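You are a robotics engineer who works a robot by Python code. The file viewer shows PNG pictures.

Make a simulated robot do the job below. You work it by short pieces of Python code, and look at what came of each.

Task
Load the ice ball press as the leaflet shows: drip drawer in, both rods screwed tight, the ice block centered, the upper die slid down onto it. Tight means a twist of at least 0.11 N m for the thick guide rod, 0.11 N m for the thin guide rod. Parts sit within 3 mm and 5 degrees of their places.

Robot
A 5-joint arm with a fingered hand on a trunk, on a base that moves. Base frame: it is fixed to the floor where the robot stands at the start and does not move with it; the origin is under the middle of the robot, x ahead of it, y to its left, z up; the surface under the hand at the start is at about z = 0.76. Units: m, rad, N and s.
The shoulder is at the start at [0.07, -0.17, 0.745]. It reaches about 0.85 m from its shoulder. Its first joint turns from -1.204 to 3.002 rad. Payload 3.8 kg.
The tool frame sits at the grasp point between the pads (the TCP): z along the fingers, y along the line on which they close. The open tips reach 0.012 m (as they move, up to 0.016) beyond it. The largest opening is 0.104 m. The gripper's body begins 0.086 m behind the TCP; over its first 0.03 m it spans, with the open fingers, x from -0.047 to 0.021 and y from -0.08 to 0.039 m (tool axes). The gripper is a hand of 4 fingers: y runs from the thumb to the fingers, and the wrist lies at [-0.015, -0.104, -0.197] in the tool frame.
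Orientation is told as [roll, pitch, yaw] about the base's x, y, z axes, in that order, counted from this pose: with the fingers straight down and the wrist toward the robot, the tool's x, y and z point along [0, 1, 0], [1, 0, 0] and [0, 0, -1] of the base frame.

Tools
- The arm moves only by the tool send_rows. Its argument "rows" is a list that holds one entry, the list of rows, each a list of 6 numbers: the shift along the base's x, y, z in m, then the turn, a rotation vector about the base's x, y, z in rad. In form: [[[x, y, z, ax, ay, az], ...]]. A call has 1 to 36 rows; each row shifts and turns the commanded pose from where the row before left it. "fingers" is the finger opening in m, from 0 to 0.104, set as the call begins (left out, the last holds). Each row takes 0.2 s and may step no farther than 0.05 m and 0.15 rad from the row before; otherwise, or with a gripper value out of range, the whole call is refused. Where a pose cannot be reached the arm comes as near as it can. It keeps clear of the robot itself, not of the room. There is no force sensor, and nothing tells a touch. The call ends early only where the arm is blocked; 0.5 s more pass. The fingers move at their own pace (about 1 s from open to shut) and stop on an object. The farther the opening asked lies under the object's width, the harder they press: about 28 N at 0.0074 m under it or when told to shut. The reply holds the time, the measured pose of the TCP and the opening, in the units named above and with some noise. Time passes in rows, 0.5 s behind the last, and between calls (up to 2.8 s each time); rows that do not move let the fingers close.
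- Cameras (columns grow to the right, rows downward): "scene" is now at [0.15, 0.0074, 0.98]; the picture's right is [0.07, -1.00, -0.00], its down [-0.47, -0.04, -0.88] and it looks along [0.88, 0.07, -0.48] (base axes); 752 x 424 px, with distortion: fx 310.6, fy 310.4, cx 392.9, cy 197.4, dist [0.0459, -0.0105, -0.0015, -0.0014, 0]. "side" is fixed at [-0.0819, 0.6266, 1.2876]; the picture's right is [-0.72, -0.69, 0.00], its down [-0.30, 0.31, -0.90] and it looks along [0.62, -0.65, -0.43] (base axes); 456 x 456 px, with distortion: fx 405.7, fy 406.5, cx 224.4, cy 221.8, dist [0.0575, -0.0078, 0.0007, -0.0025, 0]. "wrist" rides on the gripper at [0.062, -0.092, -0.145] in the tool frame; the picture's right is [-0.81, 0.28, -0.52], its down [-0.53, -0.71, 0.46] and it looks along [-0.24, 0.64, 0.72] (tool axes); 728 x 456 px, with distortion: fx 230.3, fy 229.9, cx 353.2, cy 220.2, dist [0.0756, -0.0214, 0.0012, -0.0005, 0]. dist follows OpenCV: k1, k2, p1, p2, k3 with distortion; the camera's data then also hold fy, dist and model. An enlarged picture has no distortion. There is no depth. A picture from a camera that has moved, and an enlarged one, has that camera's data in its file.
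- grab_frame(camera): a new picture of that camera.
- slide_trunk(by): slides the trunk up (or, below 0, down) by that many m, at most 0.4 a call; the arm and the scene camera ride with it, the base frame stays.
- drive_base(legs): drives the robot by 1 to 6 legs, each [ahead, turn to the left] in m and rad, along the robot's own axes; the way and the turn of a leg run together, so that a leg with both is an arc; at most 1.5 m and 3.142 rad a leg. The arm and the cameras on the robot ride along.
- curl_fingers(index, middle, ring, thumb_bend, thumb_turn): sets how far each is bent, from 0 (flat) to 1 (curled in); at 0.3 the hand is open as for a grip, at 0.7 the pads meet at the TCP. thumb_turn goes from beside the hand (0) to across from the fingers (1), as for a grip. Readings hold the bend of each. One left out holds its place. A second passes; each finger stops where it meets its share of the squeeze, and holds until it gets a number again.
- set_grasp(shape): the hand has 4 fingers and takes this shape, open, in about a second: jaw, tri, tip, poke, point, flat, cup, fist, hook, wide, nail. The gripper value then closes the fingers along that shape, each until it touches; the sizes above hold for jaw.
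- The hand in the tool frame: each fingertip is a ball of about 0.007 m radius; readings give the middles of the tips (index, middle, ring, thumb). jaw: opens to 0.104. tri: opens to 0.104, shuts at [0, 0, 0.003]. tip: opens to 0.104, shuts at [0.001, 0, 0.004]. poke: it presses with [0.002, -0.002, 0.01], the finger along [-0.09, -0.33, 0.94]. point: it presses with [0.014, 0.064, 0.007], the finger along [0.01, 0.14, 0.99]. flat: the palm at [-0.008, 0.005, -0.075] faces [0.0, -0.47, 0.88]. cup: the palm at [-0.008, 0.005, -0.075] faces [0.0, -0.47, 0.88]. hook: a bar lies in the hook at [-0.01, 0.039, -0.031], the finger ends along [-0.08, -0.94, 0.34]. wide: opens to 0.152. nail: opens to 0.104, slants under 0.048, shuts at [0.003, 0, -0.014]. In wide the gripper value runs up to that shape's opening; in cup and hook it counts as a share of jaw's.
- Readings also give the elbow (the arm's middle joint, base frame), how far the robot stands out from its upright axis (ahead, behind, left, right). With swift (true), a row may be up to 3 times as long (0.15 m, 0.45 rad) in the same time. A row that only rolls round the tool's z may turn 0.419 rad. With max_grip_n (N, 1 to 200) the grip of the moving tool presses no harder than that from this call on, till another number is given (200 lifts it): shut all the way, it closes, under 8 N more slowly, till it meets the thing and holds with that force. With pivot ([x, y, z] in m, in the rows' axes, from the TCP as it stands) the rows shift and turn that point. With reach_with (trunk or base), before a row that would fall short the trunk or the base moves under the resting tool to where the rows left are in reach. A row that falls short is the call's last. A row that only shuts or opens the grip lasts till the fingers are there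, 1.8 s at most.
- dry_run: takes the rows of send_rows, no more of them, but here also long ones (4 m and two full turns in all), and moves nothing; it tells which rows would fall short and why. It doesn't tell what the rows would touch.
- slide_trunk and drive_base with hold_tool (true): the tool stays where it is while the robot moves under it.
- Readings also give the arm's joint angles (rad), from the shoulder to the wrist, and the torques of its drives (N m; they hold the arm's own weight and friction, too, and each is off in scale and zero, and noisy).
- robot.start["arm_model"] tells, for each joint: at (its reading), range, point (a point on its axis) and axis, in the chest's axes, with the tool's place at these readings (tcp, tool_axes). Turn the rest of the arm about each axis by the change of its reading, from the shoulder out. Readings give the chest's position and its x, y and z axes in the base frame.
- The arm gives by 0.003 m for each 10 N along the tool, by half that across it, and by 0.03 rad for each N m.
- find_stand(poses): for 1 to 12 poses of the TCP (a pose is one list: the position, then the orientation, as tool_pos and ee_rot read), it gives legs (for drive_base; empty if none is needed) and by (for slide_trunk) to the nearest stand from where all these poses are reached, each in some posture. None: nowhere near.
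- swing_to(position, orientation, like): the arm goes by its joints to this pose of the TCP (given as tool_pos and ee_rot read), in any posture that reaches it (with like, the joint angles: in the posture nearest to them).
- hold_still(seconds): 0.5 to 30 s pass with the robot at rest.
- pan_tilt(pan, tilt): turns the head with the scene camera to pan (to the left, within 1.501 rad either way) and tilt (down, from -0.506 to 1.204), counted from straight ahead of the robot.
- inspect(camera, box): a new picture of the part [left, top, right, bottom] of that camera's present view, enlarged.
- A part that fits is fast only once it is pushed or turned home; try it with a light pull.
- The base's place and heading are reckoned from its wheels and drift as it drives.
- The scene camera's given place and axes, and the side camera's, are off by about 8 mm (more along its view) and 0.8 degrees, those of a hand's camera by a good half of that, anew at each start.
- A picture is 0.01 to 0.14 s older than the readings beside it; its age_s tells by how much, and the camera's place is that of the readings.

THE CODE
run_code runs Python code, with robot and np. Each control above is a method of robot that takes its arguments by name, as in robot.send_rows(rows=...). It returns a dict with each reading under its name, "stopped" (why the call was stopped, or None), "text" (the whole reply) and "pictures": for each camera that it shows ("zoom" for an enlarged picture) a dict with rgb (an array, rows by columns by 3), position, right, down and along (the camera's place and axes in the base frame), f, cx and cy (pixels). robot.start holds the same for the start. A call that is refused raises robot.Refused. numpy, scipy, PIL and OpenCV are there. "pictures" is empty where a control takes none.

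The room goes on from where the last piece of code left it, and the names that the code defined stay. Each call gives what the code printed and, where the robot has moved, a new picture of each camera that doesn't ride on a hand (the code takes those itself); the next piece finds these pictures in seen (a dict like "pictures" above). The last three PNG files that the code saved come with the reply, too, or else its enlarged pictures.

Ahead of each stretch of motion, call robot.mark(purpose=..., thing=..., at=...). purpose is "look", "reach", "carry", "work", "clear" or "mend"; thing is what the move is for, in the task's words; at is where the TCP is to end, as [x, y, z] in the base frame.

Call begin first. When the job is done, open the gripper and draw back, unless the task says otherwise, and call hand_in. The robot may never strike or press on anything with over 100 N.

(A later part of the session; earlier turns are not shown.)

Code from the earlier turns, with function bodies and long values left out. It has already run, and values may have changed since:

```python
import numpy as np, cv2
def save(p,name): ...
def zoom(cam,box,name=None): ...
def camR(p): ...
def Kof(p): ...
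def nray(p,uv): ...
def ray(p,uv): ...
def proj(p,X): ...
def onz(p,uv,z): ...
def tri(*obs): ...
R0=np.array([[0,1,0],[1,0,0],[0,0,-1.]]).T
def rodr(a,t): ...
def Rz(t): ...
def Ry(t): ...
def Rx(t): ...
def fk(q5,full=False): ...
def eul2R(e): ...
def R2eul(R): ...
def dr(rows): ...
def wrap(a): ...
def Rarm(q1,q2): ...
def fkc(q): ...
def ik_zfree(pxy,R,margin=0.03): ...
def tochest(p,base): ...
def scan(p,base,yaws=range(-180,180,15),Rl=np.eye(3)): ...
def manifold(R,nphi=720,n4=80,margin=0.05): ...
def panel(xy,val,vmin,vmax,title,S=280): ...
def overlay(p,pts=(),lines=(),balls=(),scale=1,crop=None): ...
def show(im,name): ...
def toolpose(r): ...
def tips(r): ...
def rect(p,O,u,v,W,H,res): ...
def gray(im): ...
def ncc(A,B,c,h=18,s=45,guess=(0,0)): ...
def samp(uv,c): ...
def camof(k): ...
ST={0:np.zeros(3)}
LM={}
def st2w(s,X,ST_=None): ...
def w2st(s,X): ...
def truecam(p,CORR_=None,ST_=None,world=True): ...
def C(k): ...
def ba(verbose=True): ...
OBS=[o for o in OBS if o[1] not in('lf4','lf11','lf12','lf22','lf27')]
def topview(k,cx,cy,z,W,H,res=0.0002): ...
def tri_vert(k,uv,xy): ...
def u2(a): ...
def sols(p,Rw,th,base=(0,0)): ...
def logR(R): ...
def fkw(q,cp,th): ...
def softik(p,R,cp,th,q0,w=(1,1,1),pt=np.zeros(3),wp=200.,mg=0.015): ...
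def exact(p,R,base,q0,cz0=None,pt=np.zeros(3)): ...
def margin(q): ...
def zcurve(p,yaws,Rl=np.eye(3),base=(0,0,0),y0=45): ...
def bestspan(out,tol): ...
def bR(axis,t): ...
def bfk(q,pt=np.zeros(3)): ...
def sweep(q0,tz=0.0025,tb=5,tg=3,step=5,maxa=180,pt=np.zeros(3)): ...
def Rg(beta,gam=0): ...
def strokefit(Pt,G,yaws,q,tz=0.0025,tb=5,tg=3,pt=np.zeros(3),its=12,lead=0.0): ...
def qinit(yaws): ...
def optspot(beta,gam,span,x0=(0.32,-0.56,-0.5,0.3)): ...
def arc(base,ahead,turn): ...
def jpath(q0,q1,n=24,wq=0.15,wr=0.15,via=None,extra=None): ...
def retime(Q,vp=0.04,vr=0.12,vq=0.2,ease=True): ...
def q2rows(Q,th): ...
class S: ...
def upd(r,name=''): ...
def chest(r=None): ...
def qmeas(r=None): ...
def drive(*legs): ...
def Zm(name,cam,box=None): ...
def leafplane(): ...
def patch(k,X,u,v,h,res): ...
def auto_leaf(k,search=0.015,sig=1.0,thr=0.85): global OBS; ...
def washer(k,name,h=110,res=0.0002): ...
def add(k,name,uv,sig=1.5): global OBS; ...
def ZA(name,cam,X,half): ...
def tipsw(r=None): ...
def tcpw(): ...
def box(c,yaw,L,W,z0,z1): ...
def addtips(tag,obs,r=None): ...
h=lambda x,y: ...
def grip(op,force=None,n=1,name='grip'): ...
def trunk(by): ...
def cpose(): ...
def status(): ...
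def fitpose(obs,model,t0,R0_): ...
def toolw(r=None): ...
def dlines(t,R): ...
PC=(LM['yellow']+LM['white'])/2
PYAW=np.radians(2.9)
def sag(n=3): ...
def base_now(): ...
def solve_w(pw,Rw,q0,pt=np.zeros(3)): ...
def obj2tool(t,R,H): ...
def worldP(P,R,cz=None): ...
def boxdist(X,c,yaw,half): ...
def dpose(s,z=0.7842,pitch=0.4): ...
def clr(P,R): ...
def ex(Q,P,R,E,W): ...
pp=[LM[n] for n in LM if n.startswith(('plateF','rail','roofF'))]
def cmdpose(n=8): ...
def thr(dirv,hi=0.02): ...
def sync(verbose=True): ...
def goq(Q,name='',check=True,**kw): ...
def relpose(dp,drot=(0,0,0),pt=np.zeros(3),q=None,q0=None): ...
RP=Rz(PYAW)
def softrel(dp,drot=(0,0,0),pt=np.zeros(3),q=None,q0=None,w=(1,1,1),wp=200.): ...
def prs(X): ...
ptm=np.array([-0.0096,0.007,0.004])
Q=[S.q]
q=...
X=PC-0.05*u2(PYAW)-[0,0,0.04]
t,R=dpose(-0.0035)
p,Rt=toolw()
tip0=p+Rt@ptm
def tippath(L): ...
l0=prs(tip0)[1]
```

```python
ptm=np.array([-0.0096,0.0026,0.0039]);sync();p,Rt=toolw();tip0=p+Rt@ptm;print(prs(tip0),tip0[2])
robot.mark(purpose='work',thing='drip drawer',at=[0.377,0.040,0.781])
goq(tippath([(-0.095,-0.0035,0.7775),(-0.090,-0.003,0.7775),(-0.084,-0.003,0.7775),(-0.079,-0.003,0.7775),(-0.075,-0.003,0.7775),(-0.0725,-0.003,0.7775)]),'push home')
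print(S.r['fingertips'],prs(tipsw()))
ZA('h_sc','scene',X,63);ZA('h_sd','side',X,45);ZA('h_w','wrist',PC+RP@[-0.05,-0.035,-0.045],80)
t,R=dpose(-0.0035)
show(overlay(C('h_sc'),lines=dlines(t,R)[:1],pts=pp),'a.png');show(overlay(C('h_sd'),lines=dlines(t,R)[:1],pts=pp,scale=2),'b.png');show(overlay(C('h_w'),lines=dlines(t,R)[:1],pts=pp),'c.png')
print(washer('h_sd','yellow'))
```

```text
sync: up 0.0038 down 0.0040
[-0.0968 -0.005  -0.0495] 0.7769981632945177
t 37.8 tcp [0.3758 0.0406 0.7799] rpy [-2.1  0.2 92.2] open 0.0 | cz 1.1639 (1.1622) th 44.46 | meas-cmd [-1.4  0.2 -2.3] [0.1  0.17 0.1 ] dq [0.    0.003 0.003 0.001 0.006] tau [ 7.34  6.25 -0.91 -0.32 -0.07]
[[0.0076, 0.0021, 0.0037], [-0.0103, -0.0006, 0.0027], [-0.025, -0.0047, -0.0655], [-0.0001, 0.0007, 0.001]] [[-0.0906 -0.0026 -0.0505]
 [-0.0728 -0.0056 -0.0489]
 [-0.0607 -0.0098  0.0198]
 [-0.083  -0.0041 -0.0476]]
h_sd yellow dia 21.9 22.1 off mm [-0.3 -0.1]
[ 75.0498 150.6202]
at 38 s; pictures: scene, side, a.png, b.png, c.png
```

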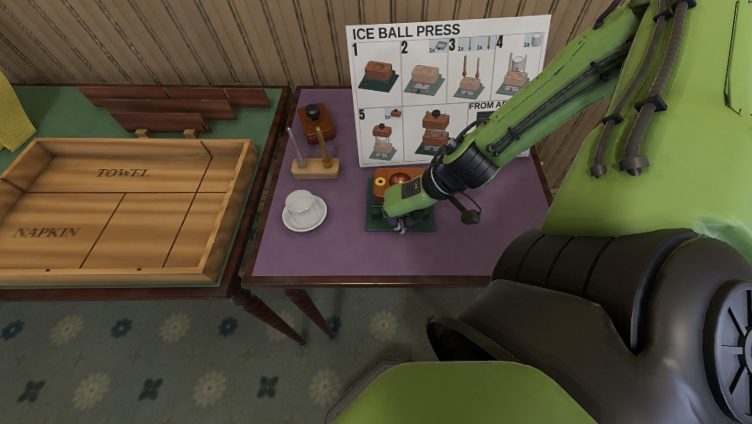

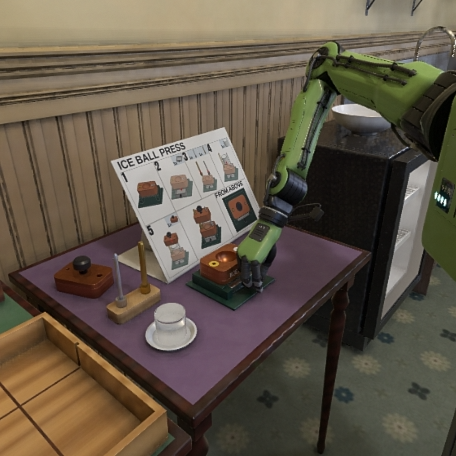

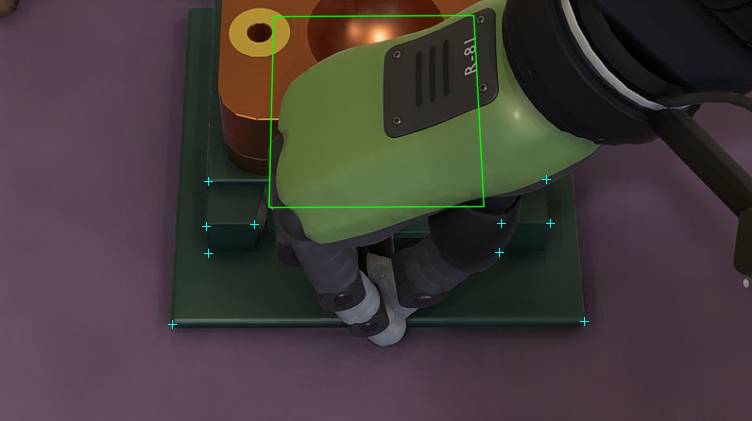

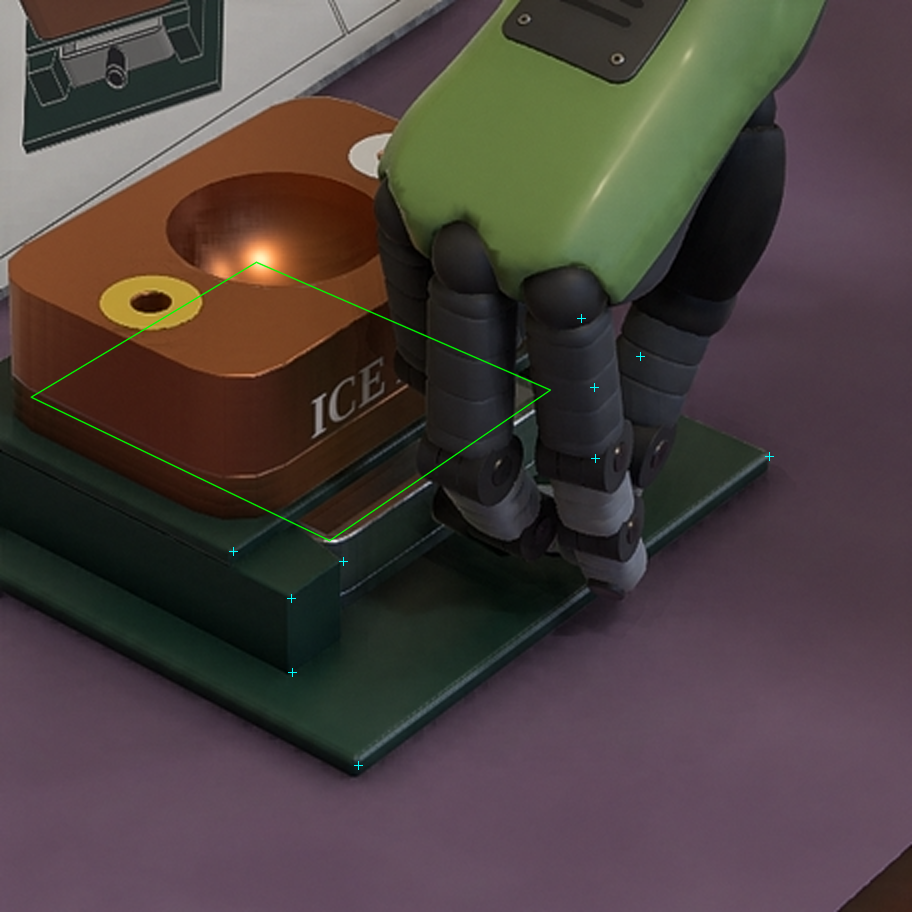

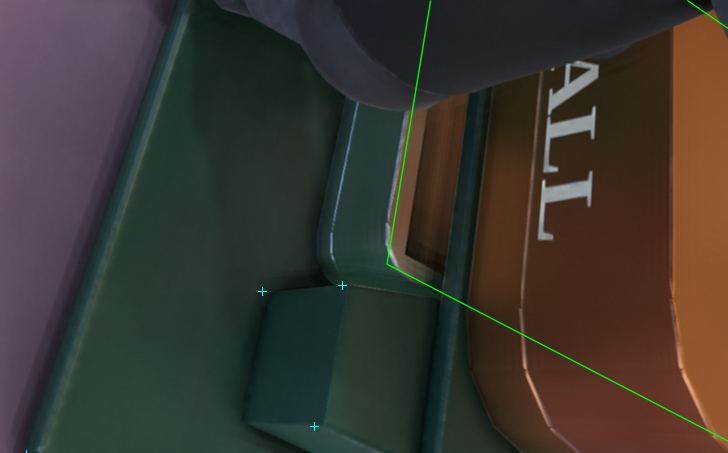

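```python
bx=[212,255,252,295];A=Zm('ref','side',bx)['rgb'].copy()
sync();p,Rt=toolw();tip0=p+Rt@ptm;s0_,l0,_=prs(tip0)
S.off=0
robot.mark(purpose='work',thing='drip drawer',at=[0.378,0.041,0.780])
goq(tippath([(s0_+0.0016,l0,tip0[2])]),'press home')
B=Zm('ref2','side',bx)['rgb'];print(S.r['fingertips'])
show(np.hstack([A,B,np.clip(np.abs(A.astype(int)-B)*4,0,255).astype(np.uint8)]),'a.png')
```

```text
sync: up 0.0032 down 0.0045
t 41.9 tcp [0.3758 0.0394 0.7819] rpy [-2.   0.2 92.2] open 0.0 | cz 1.1639 (1.1641) th 44.46 | meas-cmd [-1.2 -1.8 -1. ] [ 0.07 -0.09  0.16] dq [-0.001 -0.006  0.     0.003 -0.006] tau [ 6.83  6.58 -2.03 -0.79 -0.05]
[[0.0076, 0.0021, 0.0037], [-0.0091, 0.0012, 0.0024], [-0.025, -0.0047, -0.0655], [-0.0001, 0.0007, 0.001]]
at 42 s; pictures: scene, side, a.png
```

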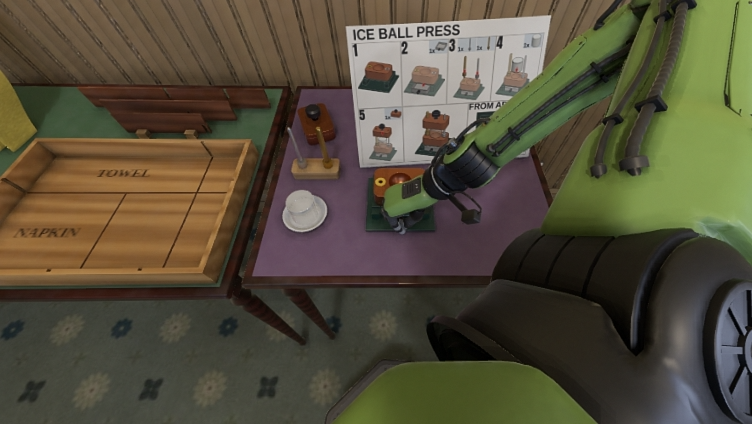

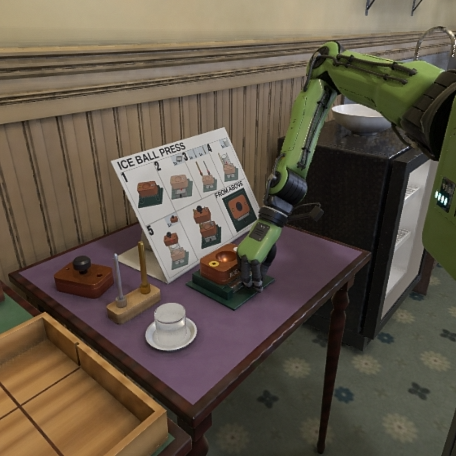

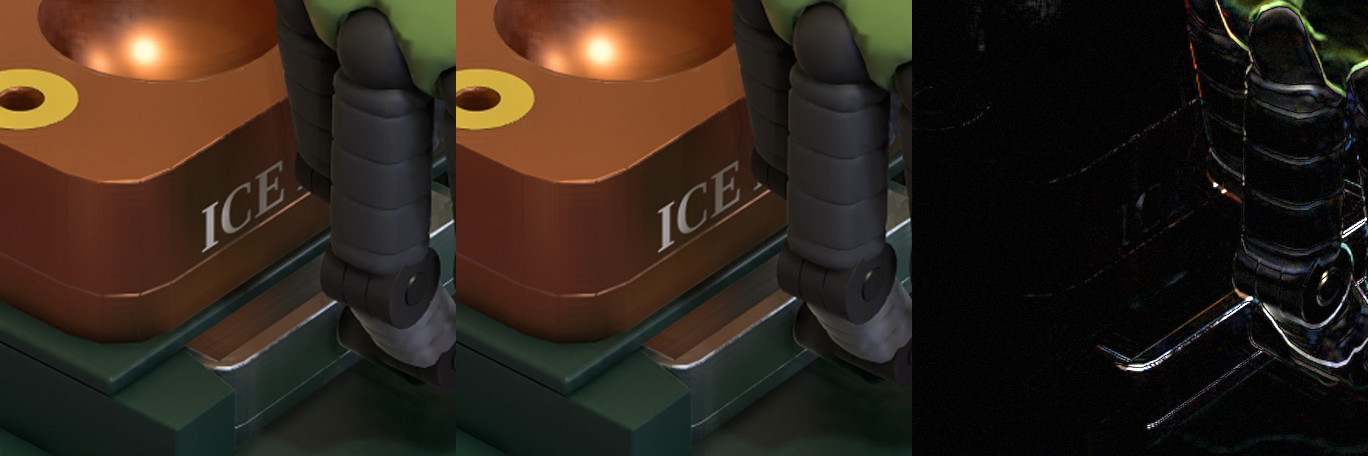

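```python
def circ(c,r,R=np.eye(3),n=48):
    a=np.linspace(0,2*np.pi,n+1);return np.asarray(c)+np.c_[r*np.cos(a),r*np.sin(a),0*a]@R.T
def sideview(k,c,z0,z1,W=0.03,res=0.0001,ax=np.array([0,0,1.])):
    """picture k laid on the upright plane through c that faces the camera"""
    p=C(k);d=np.asarray(c)-p['position'];u=np.cross(d,ax);u/=np.linalg.norm(u)
    O=np.array([c[0],c[1],c[2]])+ax*(z0-c[2])/ax[2]-u*W/2
    im,uv=rect(p,O,u,ax,W,z1-z0,res);im=im.copy();H=im.shape[0]
    for z in np.arange(np.ceil(z0/0.005),np.floor(z1/0.005)+1)*0.005:
        v=H-1-int(round((z-z0)/res));cv2.line(im,(0,v),(10,v),(0,255,255),1)
        if round(z*200)%2==0:cv2.putText(im,'%.0f'%(z*1000),(12,v+4),0,0.4,(0,255,255),1)
    for x in np.arange(-0.01,0.0101,0.005):
        uu=int(round((x+W/2)/res))
        for v in range(0,H,40):cv2.line(im,(uu,v),(uu,v+(8 if abs(x)<1e-6 else 2)),(0,255,0),1)
    return im
ZA('r_sc','scene',(LM['thicktop']+LM['thintop'])/2-[0,0,0.07],63);Zm('r_sd','side',[95,235,185,325])
show(np.hstack([sideview(k,LM[n],0.765,0.915,W=0.034,res=0.00016) for n in('thicktop','thintop') for k in('rods','r_sd','r_sc')]),'a.png')
```

```text
at 44 s; pictures: a.png
```

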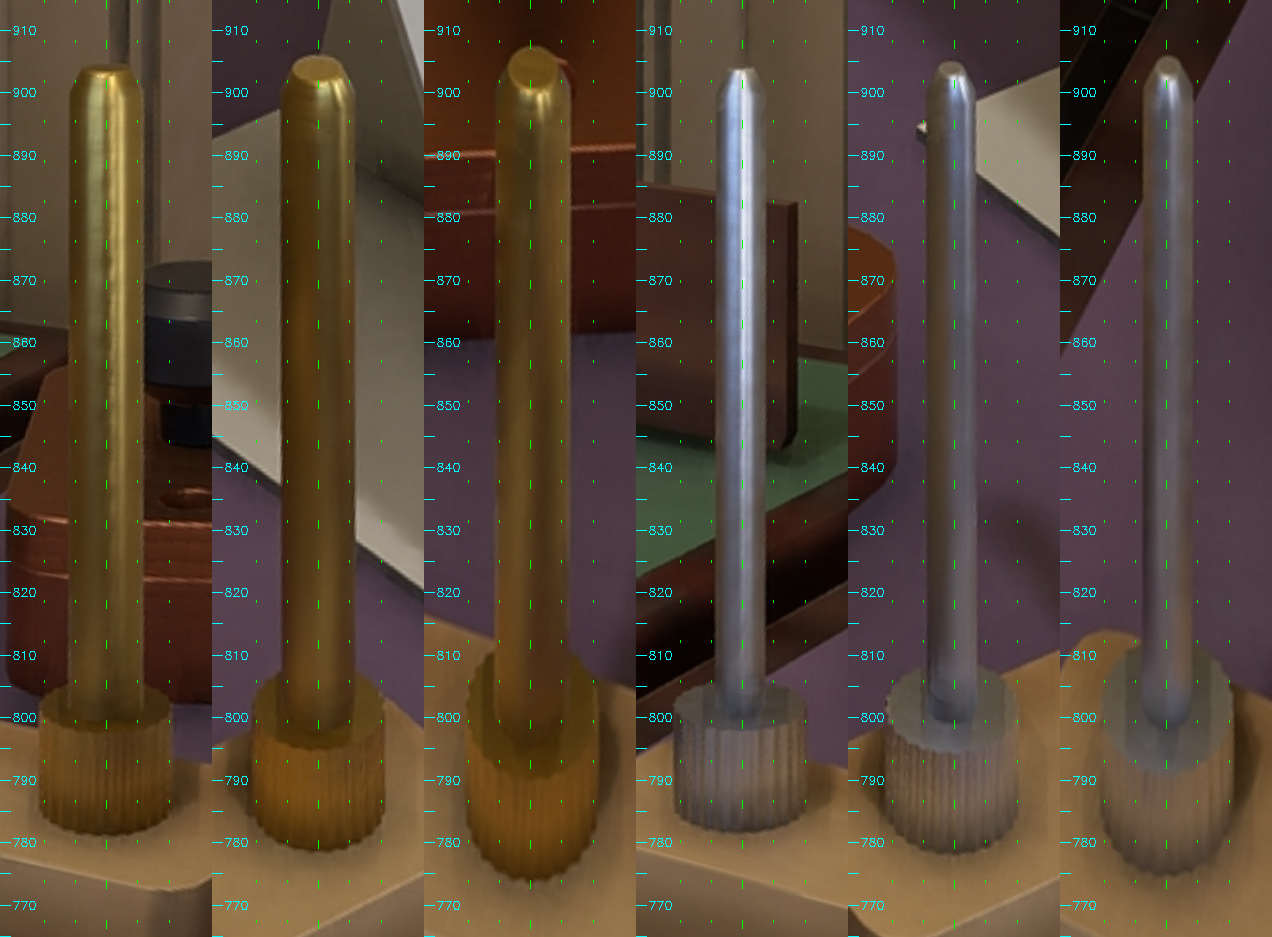

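```python
SW=np.array([0.285,-0.435,-0.503])
cp,th=cpose();bw=st2w(S.stand,cp);dv=LM['yellow']-bw;print(bw,np.hypot(*dv[:2]))
thT=np.arctan2(dv[1],dv[0])-np.arctan2(SW[1],SW[0]);print(np.degrees(thT),np.degrees(th+ST[S.stand][2]))
RT=np.array([LM['thicktop'][0],LM['thicktop'][1],0.858])
for ya in(-10,0,10,20,30):
    print(ya,[(q.round(2),round(z,3)) for q,z in sols(RT,Rz(np.radians(ya))@R0,thT,bw[:2])])
sync()
Q=np.array([S.q]+[relpose(RP@[s,0,0])[0] for s in(-0.005,-0.012)])
robot.mark(purpose='clear',thing='drip drawer',at=[0.364,0.039,0.782])
goq(Q,'clear drawer')
robot.mark(purpose='reach',thing='thick guide rod',at=RT.round(3).tolist())
trunk(0.275)
drive((0,(thT-(th+ST[S.stand][2]))*1.0))
def localize(tag):
    ZA(tag+'_leaf','scene',LM['lf9']*0.4+LM['lf17']*0.6+[0,0,0.04],110);auto_leaf(tag+'_leaf',search=0.02)
    ZA(tag+'_press','scene',PC-[0.02,0,0.02],63)
localize('s3');Zm('s3_sd','side',[185,235,275,325])
show(overlay(C('s3_press'),pts=pp,scale=2),'a.png');show(overlay(C('s3_sd'),lines=dlines(*dpose(-0.0035))[:1],scale=2),'b.png')
```

```text
[-0.0546 -0.0084  1.1639] 0.5219783276957249
67.43658592955876 44.03857177760653
-10 [(array([ 0.06,  0.63,  1.76, -1.68,  1.36]), np.float64(1.29))]
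0 [(array([-0.01,  0.61,  1.68, -1.44,  1.26]), np.float64(1.336))]
10 [(array([-0.05,  0.58,  1.54, -1.18,  1.13]), np.float64(1.385))]
20 [(array([-0.03,  0.51,  1.3 , -0.86,  0.95]), np.float64(1.45))]
30 []
sync: up 0.0036 down 0.0040
t 48.3 tcp [0.3677 0.0381 0.7819] rpy [-2.   0.2 92.1] open 0.0 | cz 1.1639 (1.1643) th 44.46 | meas-cmd [ 3.9 -2.  -0.6] [-0.1  -0.21 -0.13] dq [ 0.     0.001 -0.007  0.001  0.002] tau [5.58 6.81 0.31 0.35 0.11]
t 52.0 tcp [0.3671 0.0388 1.0546] rpy [-2.   0.2 92.1] open 0.0 | cz 1.4389 (1.4369) th 44.46 | meas-cmd [ 3.4 -1.3 -2.9] [-0.1  -0.21 -0.13] dq [-0.002 -0.003 -0.01   0.003 -0.001] tau [6.12 6.6  1.02 0.2  0.16]
t 54.0 tcp [0.314  0.2032 1.0551] rpy [ -1.9   0.2 115.3] open 0.0 | cz 1.4389 (1.4378) th 67.90 | meas-cmd [ 3.7 -0.2 -2.4] [-0.06 -0.13 -0.31] dq [ 0.     0.001 -0.007  0.001  0.001] tau [5.69 6.21 0.48 0.29 0.1 ]
s3_leaf leaflet matches 9
at 55 s; pictures: scene, side, a.png, b.png
```

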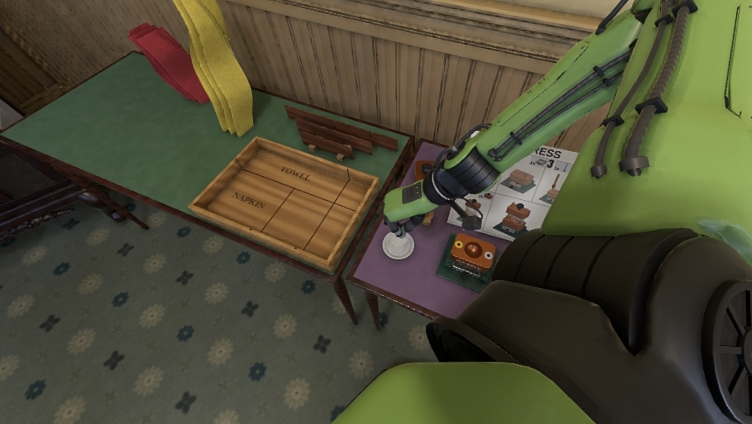

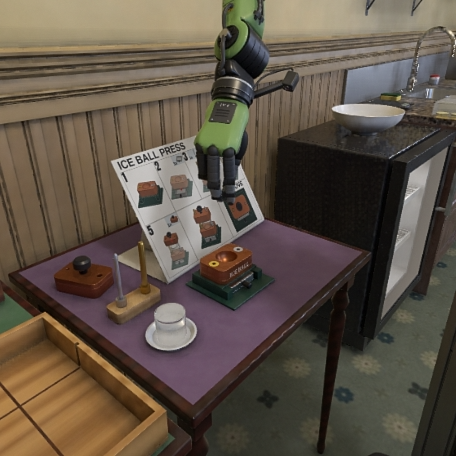

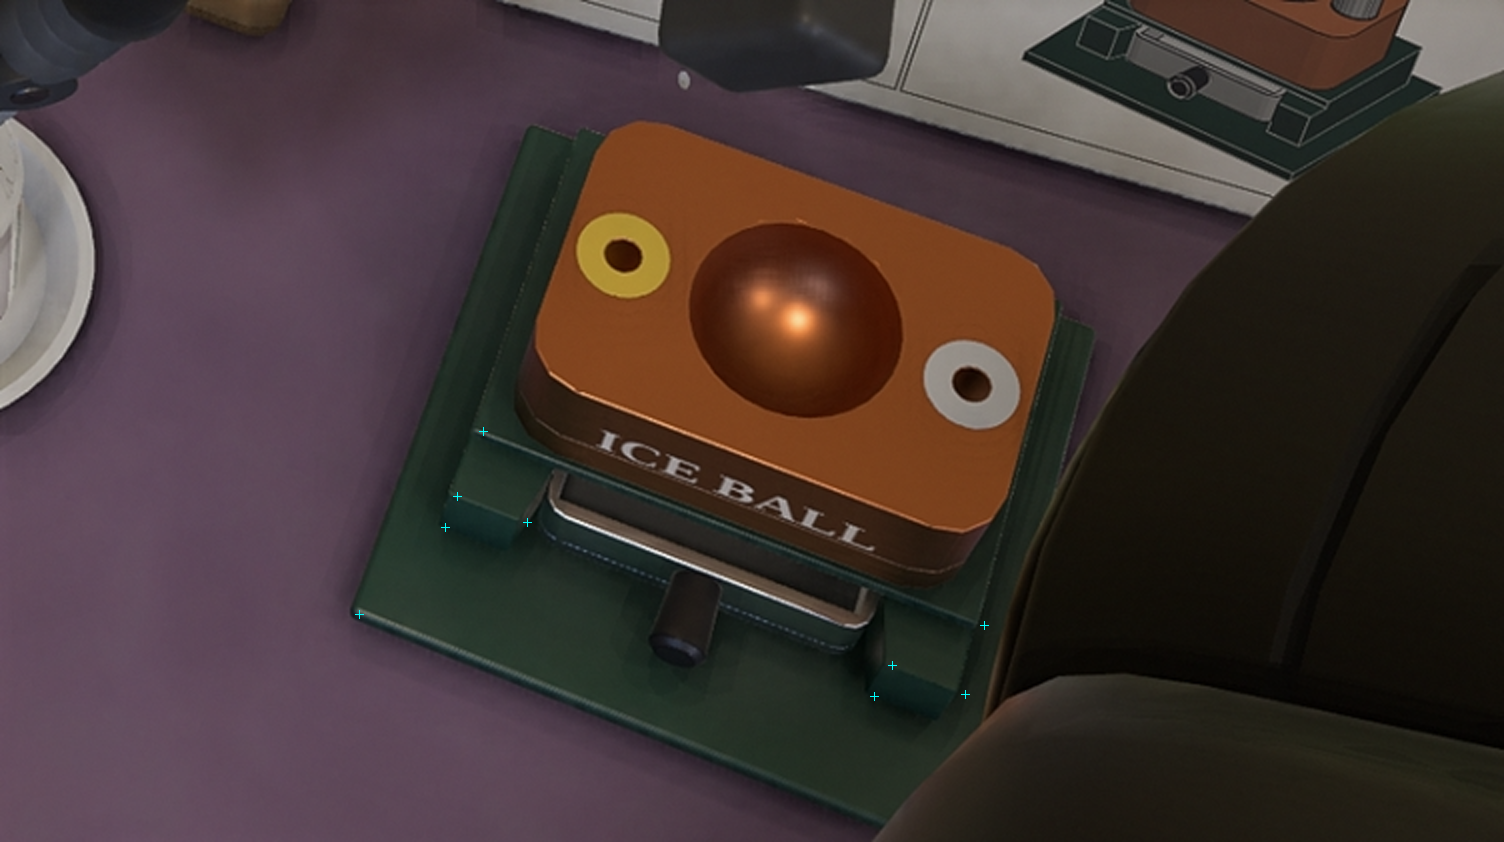

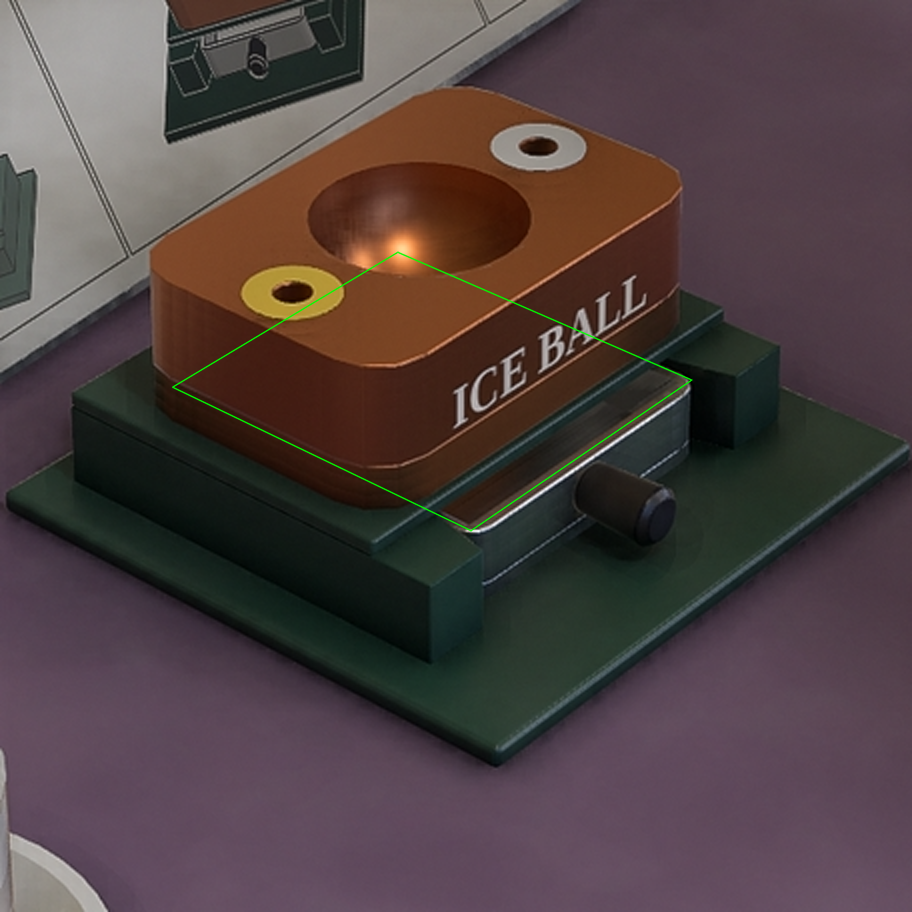

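```python
for n in('yellow','white'):add('s3_press',n,washer('s3_press',n),0.7)
ba()
PC=(LM['yellow']+LM['white'])/2
def pressview(k,z,W=0.16,H=0.16,res=0.0002,cs=-0.01):
    O=PC+RP@[cs-H/2,W/2,0];O[2]=z;im=rect(C(k),O,-RP[:,1],RP[:,0],W,H,res)[0].copy()
    for s in np.arange(-0.09,0.07,0.01):
        v=im.shape[0]-1-int(round((s-cs+H/2)/res));cv2.line(im,(0,v),(14,v),(0,255,255),1);cv2.putText(im,'%.0f'%(s*1000),(16,v+4),0,0.4,(0,255,255),1)
    return im
c,u,v,n=leafplane();Zm('lf_top','side',[212,182,262,232])
ctr=LM['lf20'] if 'lf20' in LM else LM['lf19'];print([k for k in LM if k.startswith('lf')])
im=rect(C('l2'),LM['lf19']-0.04*u-0.075*v,u,v,0.128,0.128,0.00016)[0]
show(np.hstack([pressview('s3_press',0.7845),im[:800,:800]]) if im.shape[0]>=800 else pressview('s3_press',0.7845),'a.png');show(im,'b.png')
```

```text
s3_press yellow dia 21.7 21.8 off mm [-1.8  0.5]
s3_press white dia 21.6 21.7 off mm [-1.8  0.3]
rms 2.105787231011188
bad [('whand', 't0_3', array([  3.2, -12. ])), ('d_sc', 'drawerinFL', array([-3.1,  0.3])), ('s3_leaf', 'lf23', array([-15.6, -23.4]))]
scene [-0.006  -0.0011  0.0034  0.0063 -0.0101  0.0026] [0.0007 0.0008 0.0003 0.0013 0.0013 0.0004]
side [ 0.0049 -0.0034  0.0002 -0.0025 -0.0005  0.0023] [0.0023 0.0018 0.0013 0.0017 0.0022 0.0012]
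wrist [ 0.0012 -0.0036  0.0084  0.0098 -0.0003  0.0003] [0.0007 0.0008 0.0007 0.0029 0.0031 0.0016]
{0: array([0., 0., 0.]), 1: array([ 0.0009,  0.0004, -0.0032]), 2: array([ 0.0014, -0.0005, -0.0074]), 3: array([ 0.0018, -0.0021, -0.008 ])}
['lf0', 'lf1', 'lf10', 'lf11', 'lf12', 'lf13', 'lf14', 'lf15', 'lf16', 'lf17', 'lf18', 'lf19', 'lf2', 'lf22', 'lf23', 'lf24', 'lf26', 'lf27', 'lf3', 'lf4', 'lf5', 'lf6', 'lf7', 'lf8', 'lf9']
at 57 s; pictures: a.png, b.png
```

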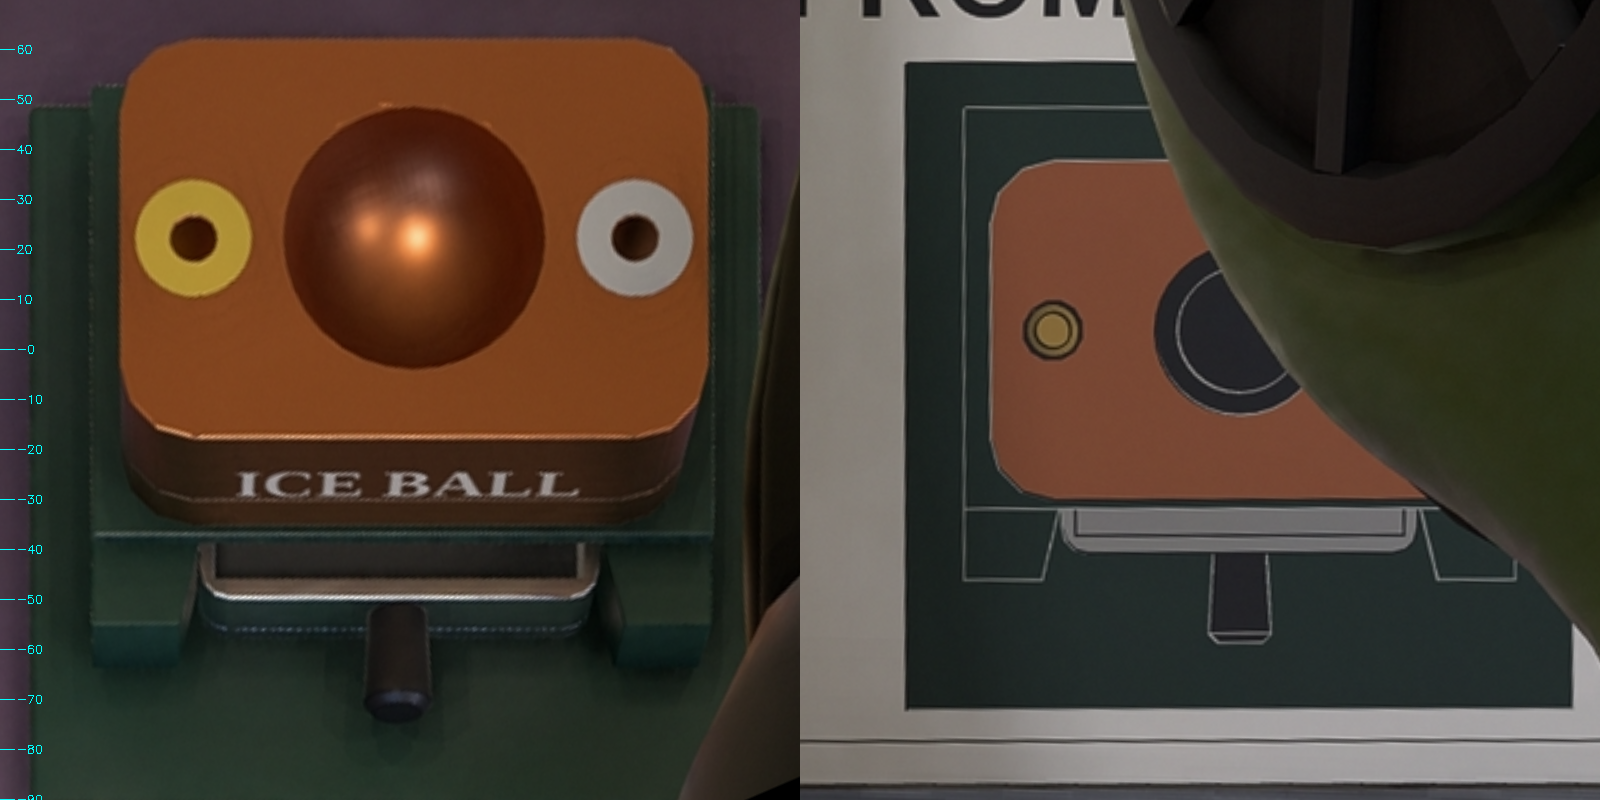

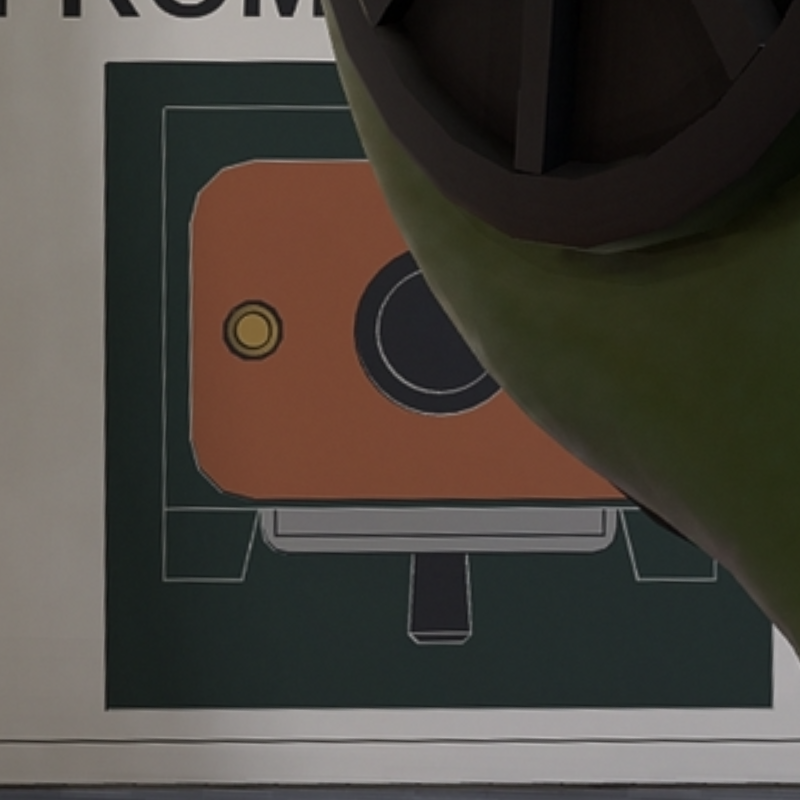

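```python
OBS=[o for o in OBS if not(o[0]=='s3_leaf' and o[1]=='lf23')];ba(False)
SAG=np.array([0.0,-0.0005,-0.0015])
c_,u_,v_,n_=leafplane();LFC=None
def leafcorner(k,uv):
    o,d=ray(C(k),uv);return o+d*((c_-o)@n_)/(d@n_)
LF=[leafcorner('s1_sleaf',uv) for uv in((8,116),(327,19),(440,276),(167,452))];print(np.array(LF))
LF0=LF[0];LFW=(LF[1]-LF[0])@u_;LFH=(LF[0]-LF[3])@v_;print(LFW,LFH)
def leafdist(X):
    d=X-LF0;a=d@u_;b=-(d@v_);return np.sqrt(np.maximum(0,np.maximum(-a,a-LFW))**2+np.maximum(0,np.maximum(-b,b-LFH))**2+(d@n_)**2)
HAND=np.array([[0,0.03,0,0.012],[0,-0.03,0,0.012],[0,0.045,-0.035,0.018],[-0.028,0.02,-0.035,0.012],[0,-0.04,-0.04,0.016],[-0.012,0.01,-0.095,0.036],[-0.012,-0.03,-0.11,0.038],[-0.015,-0.065,-0.145,0.042],[-0.015,-0.104,-0.197,0.052],[0.07,-0.105,-0.16,0.028]])
def armballs(P,R,E,W,cz=None):
    Pw,Rw=worldP(P,R,cz);Ew=worldP(E,R,cz)[0];Ww=worldP(W,R,cz)[0]
    X=Pw[:,None]+np.einsum('nij,kj->nki',Rw,HAND[:,:3]);F=np.stack([Ww+(Ew-Ww)*f for f in(0.25,0.5,0.75,1)],1)
    return np.concatenate([X,F],1),np.r_[HAND[:,3],0.045,0.05,0.055,0.06],Pw,Rw
def roddist(X,top): 
    return np.hypot(np.linalg.norm(X[...,:2]-top[:2],axis=-1),np.maximum(0,X[...,2]-top[2]))
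sync()
RT=np.array([LM['thicktop'][0],LM['thicktop'][1],0.858])
qT,czT=solve_w(RT,Rz(np.radians(5))@R0,np.array([-0.03,0.6,1.6,-1.3,1.2]));print(qT,czT,S.cz-czT)
def ex(Q,P,R,E,W):
    X,r,Pw,Rw=armballs(P,R,E,W)
    return np.r_[2*np.maximum(0,0.04-(leafdist(X)-r)).ravel(),2*np.maximum(0,0.934-Pw[:,2]),0.04*Rw[:,:2,2].ravel()]
Qc=retime(jpath(S.q,qT,n=16,wq=0.06,extra=ex),vp=0.04,vr=0.14,vq=0.22)
def report(Q,every=2,rods=(),cz=None):
    P,R,_,E,W=bfk(Q);X,r,Pw,Rw=armballs(P,R,E,W,cz)
    for i in sorted(set(list(range(0,len(Q),every))+[len(Q)-1])):
        print(i,Pw[i],np.degrees(R2eul(Rw[i])).round(1),Q[i].round(2),'leaf %.3f'%(leafdist(X[i])-r).min(),['%.3f'%(roddist(X[i],t)-r).min() for t in rods])
report(Qc,rods=(LM['thicktop'],LM['thintop']));print(dr(q2rows(Qc,chest()[1])))
```

```text
[[ 0.6963  0.1668  1.0241]
 [ 0.7482 -0.2494  1.025 ]
 [ 0.6004 -0.2697  0.7684]
 [ 0.5493  0.1476  0.7691]]
0.4194826692043451 0.2949688879571536
sync: up 0.0037 down 0.0040
[-0.0298  0.5935  1.6268 -1.3188  1.1919] 1.3585495960551157 0.08035040394488413
0 [0.3172 0.1994 1.0553] [ -2.1   0.2 114.9] [-0.94  1.87  2.26 -0.23  1.17] leaf 0.321 ['0.245', '0.260']
2 [0.3387 0.1955 1.0442] [ -2.3  -1.8 103.1] [-0.92  1.72  2.24 -0.32  1.2 ] leaf 0.302 ['0.227', '0.237']
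4 [0.368  0.1893 1.0306] [-2.2 -4.8 87.4] [-0.88  1.5   2.22 -0.45  1.21] leaf 0.274 ['0.196', '0.202']
6 [0.3971 0.1847 1.0166] [-1.6 -8.  71.7] [-0.8   1.27  2.19 -0.58  1.2 ] leaf 0.238 ['0.160', '0.170']
8 [0.426  0.1852 0.9998] [ -0.6 -10.1  55.7] [-0.67  1.03  2.13 -0.75  1.16] leaf 0.204 ['0.123', '0.138']
10 [0.4564 0.1926 0.9804] [ 0.2 -9.5 39.7] [-0.49  0.83  2.04 -0.94  1.12] leaf 0.165 ['0.085', '0.105']
12 [0.4892 0.2042 0.9608] [ 0.6 -6.  24. ] [-0.29  0.69  1.9  -1.14  1.13] leaf 0.127 ['0.050', '0.076']
14 [0.5236 0.2168 0.9426] [ 0.3 -1.3  8.8] [-0.08  0.61  1.69 -1.29  1.18] leaf 0.091 ['0.032', '0.062']
15 [0.5322 0.2199 0.9384] [-0.  0.  5.] [-0.03  0.59  1.63 -1.32  1.19] leaf 0.082 ['0.033', '0.062']
every row is in reach
at 60 s; pictures: scene, side
```

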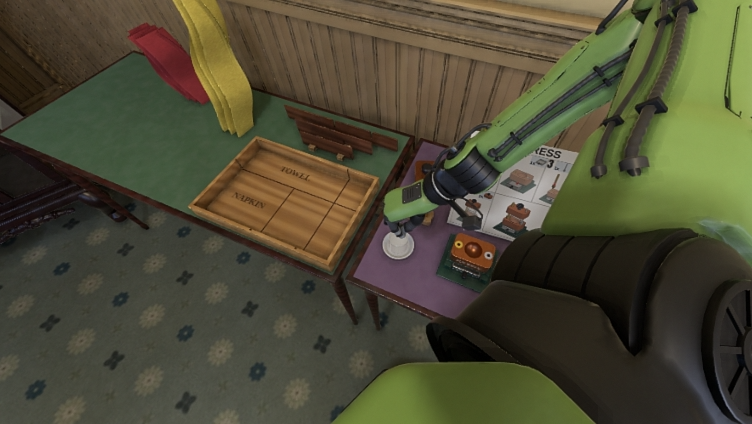

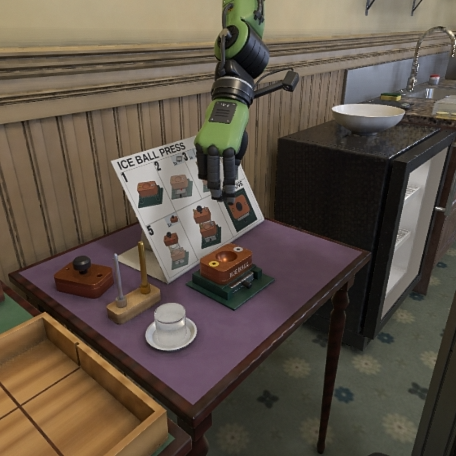

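```python
robot.mark(purpose='reach',thing='thick guide rod',at=RT.round(3).tolist())
goq(Qc,'to thick rod',fingers=0.036)
print(S.r['fingertips'],tcpw()-RT)
def look3(tag,X,hs=(63,38,110),**kw):
    ZA(tag+'_sc','scene',X,hs[0]);ZA(tag+'_sd','side',X,hs[1]);ZA(tag+'_w','wrist',X,hs[2])
    for s,n,sc in(('_sc','a.png',2),('_sd','b.png',2),('_w','c.png',2)):show(overlay(C(tag+s),scale=sc,**kw),n)
look3('t',LM['thicktop']+[0,0,0.01],balls=[(x,0.007) for x in tipsw()],pts=[LM['thicktop'],LM['thintop']])
```

```text
t 64.1 tcp [0.5279 0.2263 0.9389] rpy [0.1 0.1 5.7] open 0.0362 | cz 1.4389 (1.4380) th 67.91 | meas-cmd [-0.5 -0.4 -1. ] [0.05 0.12 0.11] dq [ 0.002 -0.002 -0.002 -0.    -0.005] tau [6.04 9.03 2.98 0.33 0.05]
[[0.0083, 0.0248, 0.0042], [-0.0092, 0.0248, 0.004], [-0.0249, -0.0074, -0.0555], [0.0006, -0.0256, 0.0031]] [-0.0004  0.0001  0.0809]
at 64 s; pictures: scene, side, a.png, b.png, c.png
```

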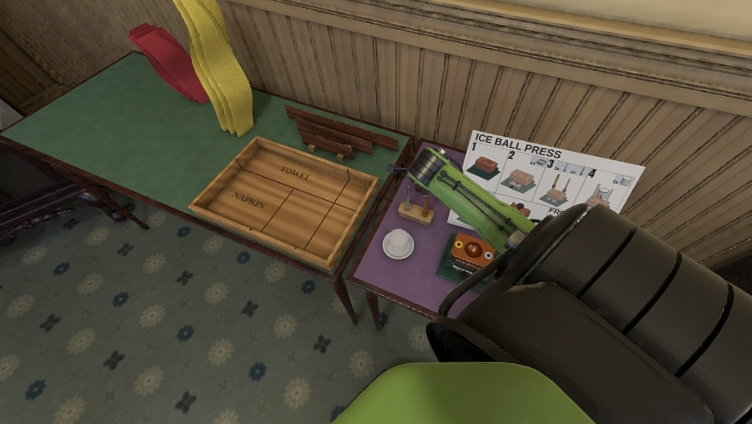

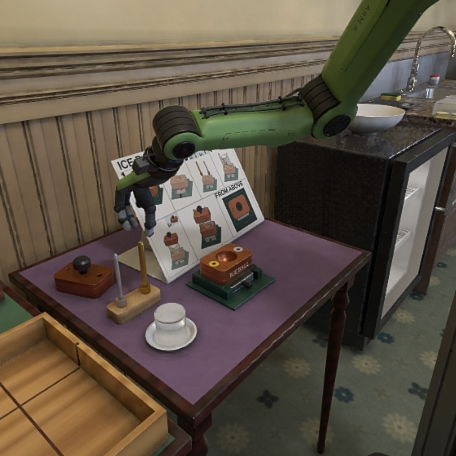

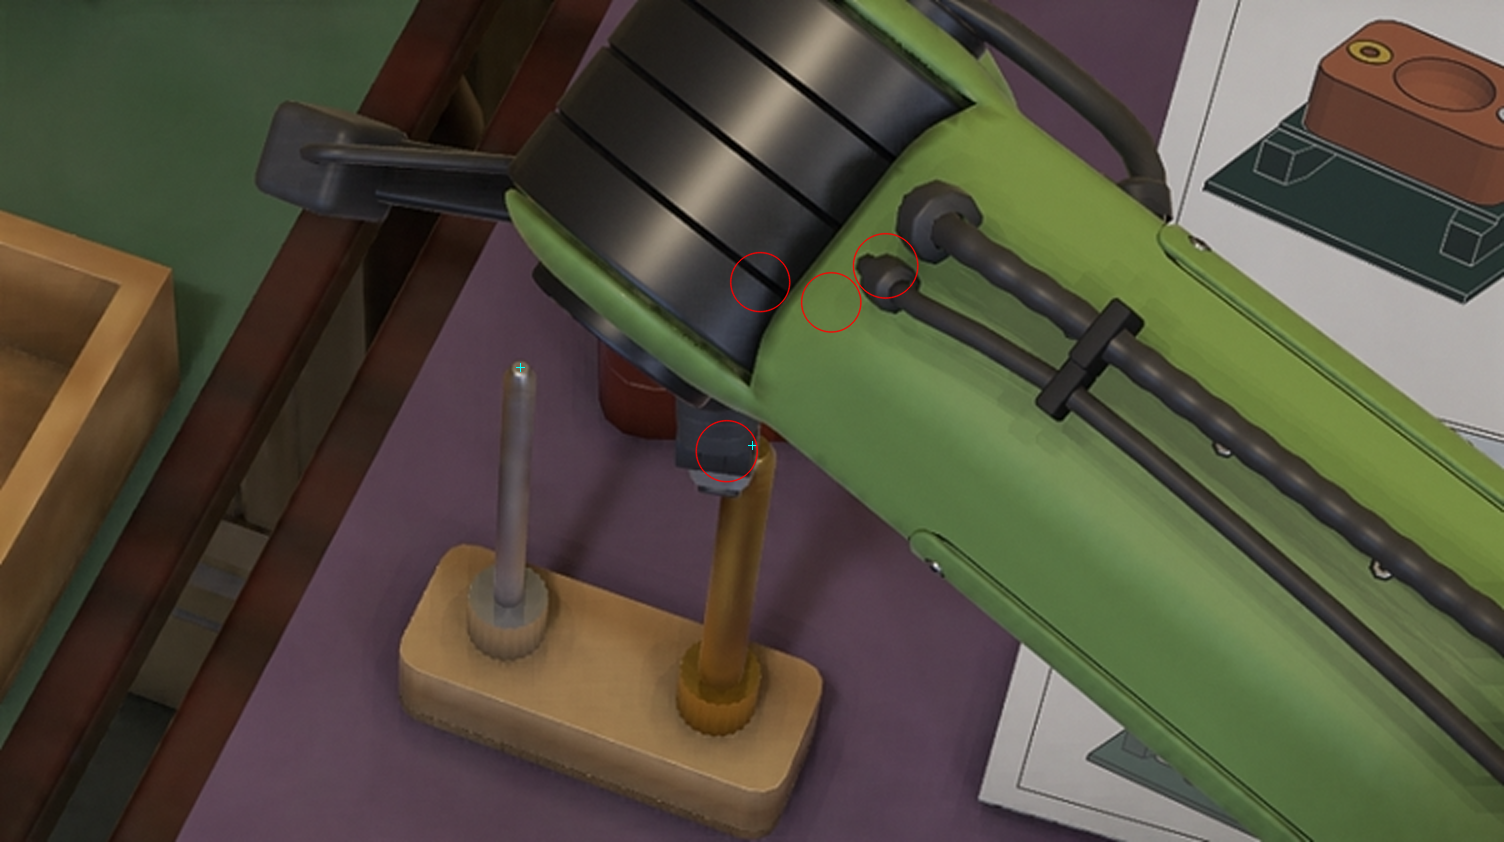

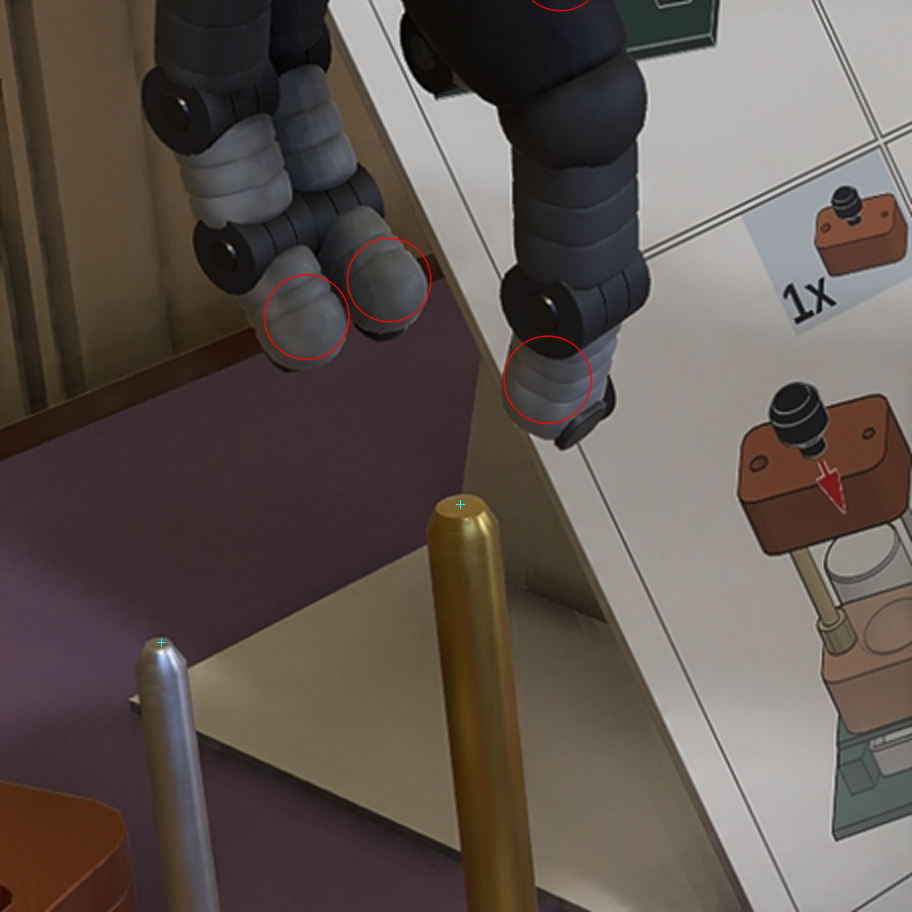

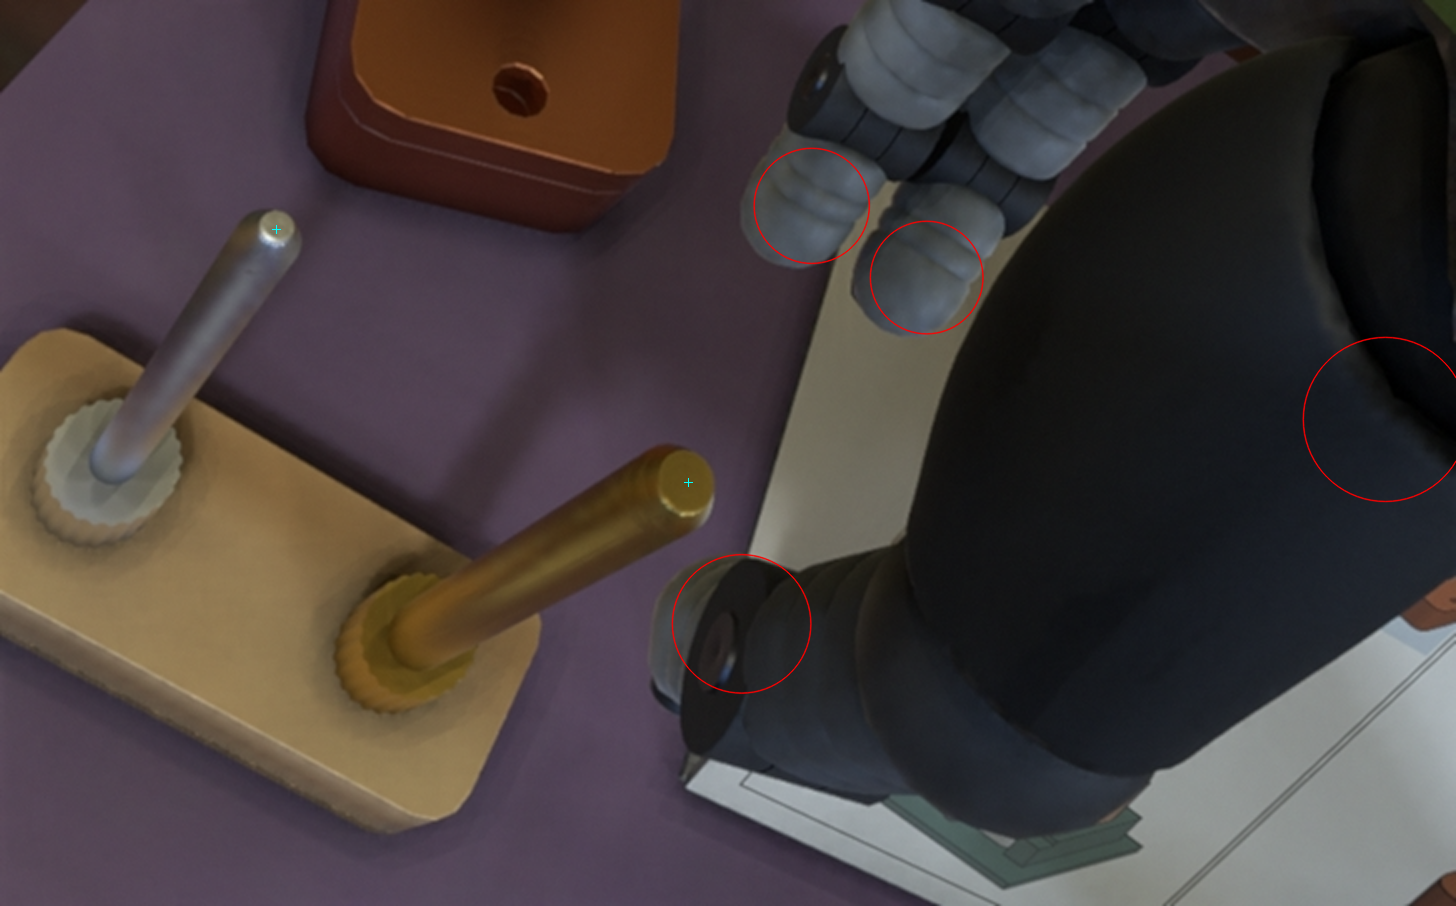

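```python
add('t_w','thicktop',h(685,483),1.5);add('t_w','thintop',h(276,227),1.5);add('t_w','diebig',h(521,90),2);add('t_sc','thintop',h(519,369),1.5)
trunk(-0.080)
grip(0.0)
rodl=lambda b,t:[[b,t]]
look3('t',RT-[0,0,0.02],hs=(63,45,130),balls=[(x,0.007) for x in tipsw()],lines=[[LM['thicktop'],LM['thicktop']-[0,0,0.118]]])
```

```text
t 65.5 tcp [0.5285 0.2269 0.8588] rpy [0.1 0.  5.8] open 0.0362 | cz 1.3589 (1.3578) th 67.91 | meas-cmd [ 0.3  0.2 -1.1] [0.06 0.01 0.23] dq [ 0.002 -0.001  0.    -0.    -0.005] tau [5.62 8.17 3.25 0.39 0.09]
t 67.6 tcp [0.5296 0.2238 0.8588] rpy [-0.5  0.   5.8] open 0.0032 | cz 1.3589 (1.3583) th 67.90 | meas-cmd [ 1.4 -2.6 -1.1] [-0.51 -0.05  0.23] dq [-0.     0.001 -0.002 -0.004 -0.009] tau [7.49 8.12 5.19 1.13 0.33]
   tips [[0.0092, 0.0019, 0.0015], [-0.0091, 0.0096, 0.0037], [-0.0249, -0.0068, -0.0625], [0.0027, -0.0036, 0.0011]] [0.72, 0.67, 0.99, 0.69, 1.0]
at 68 s; pictures: scene, side, a.png, b.png, c.png
```

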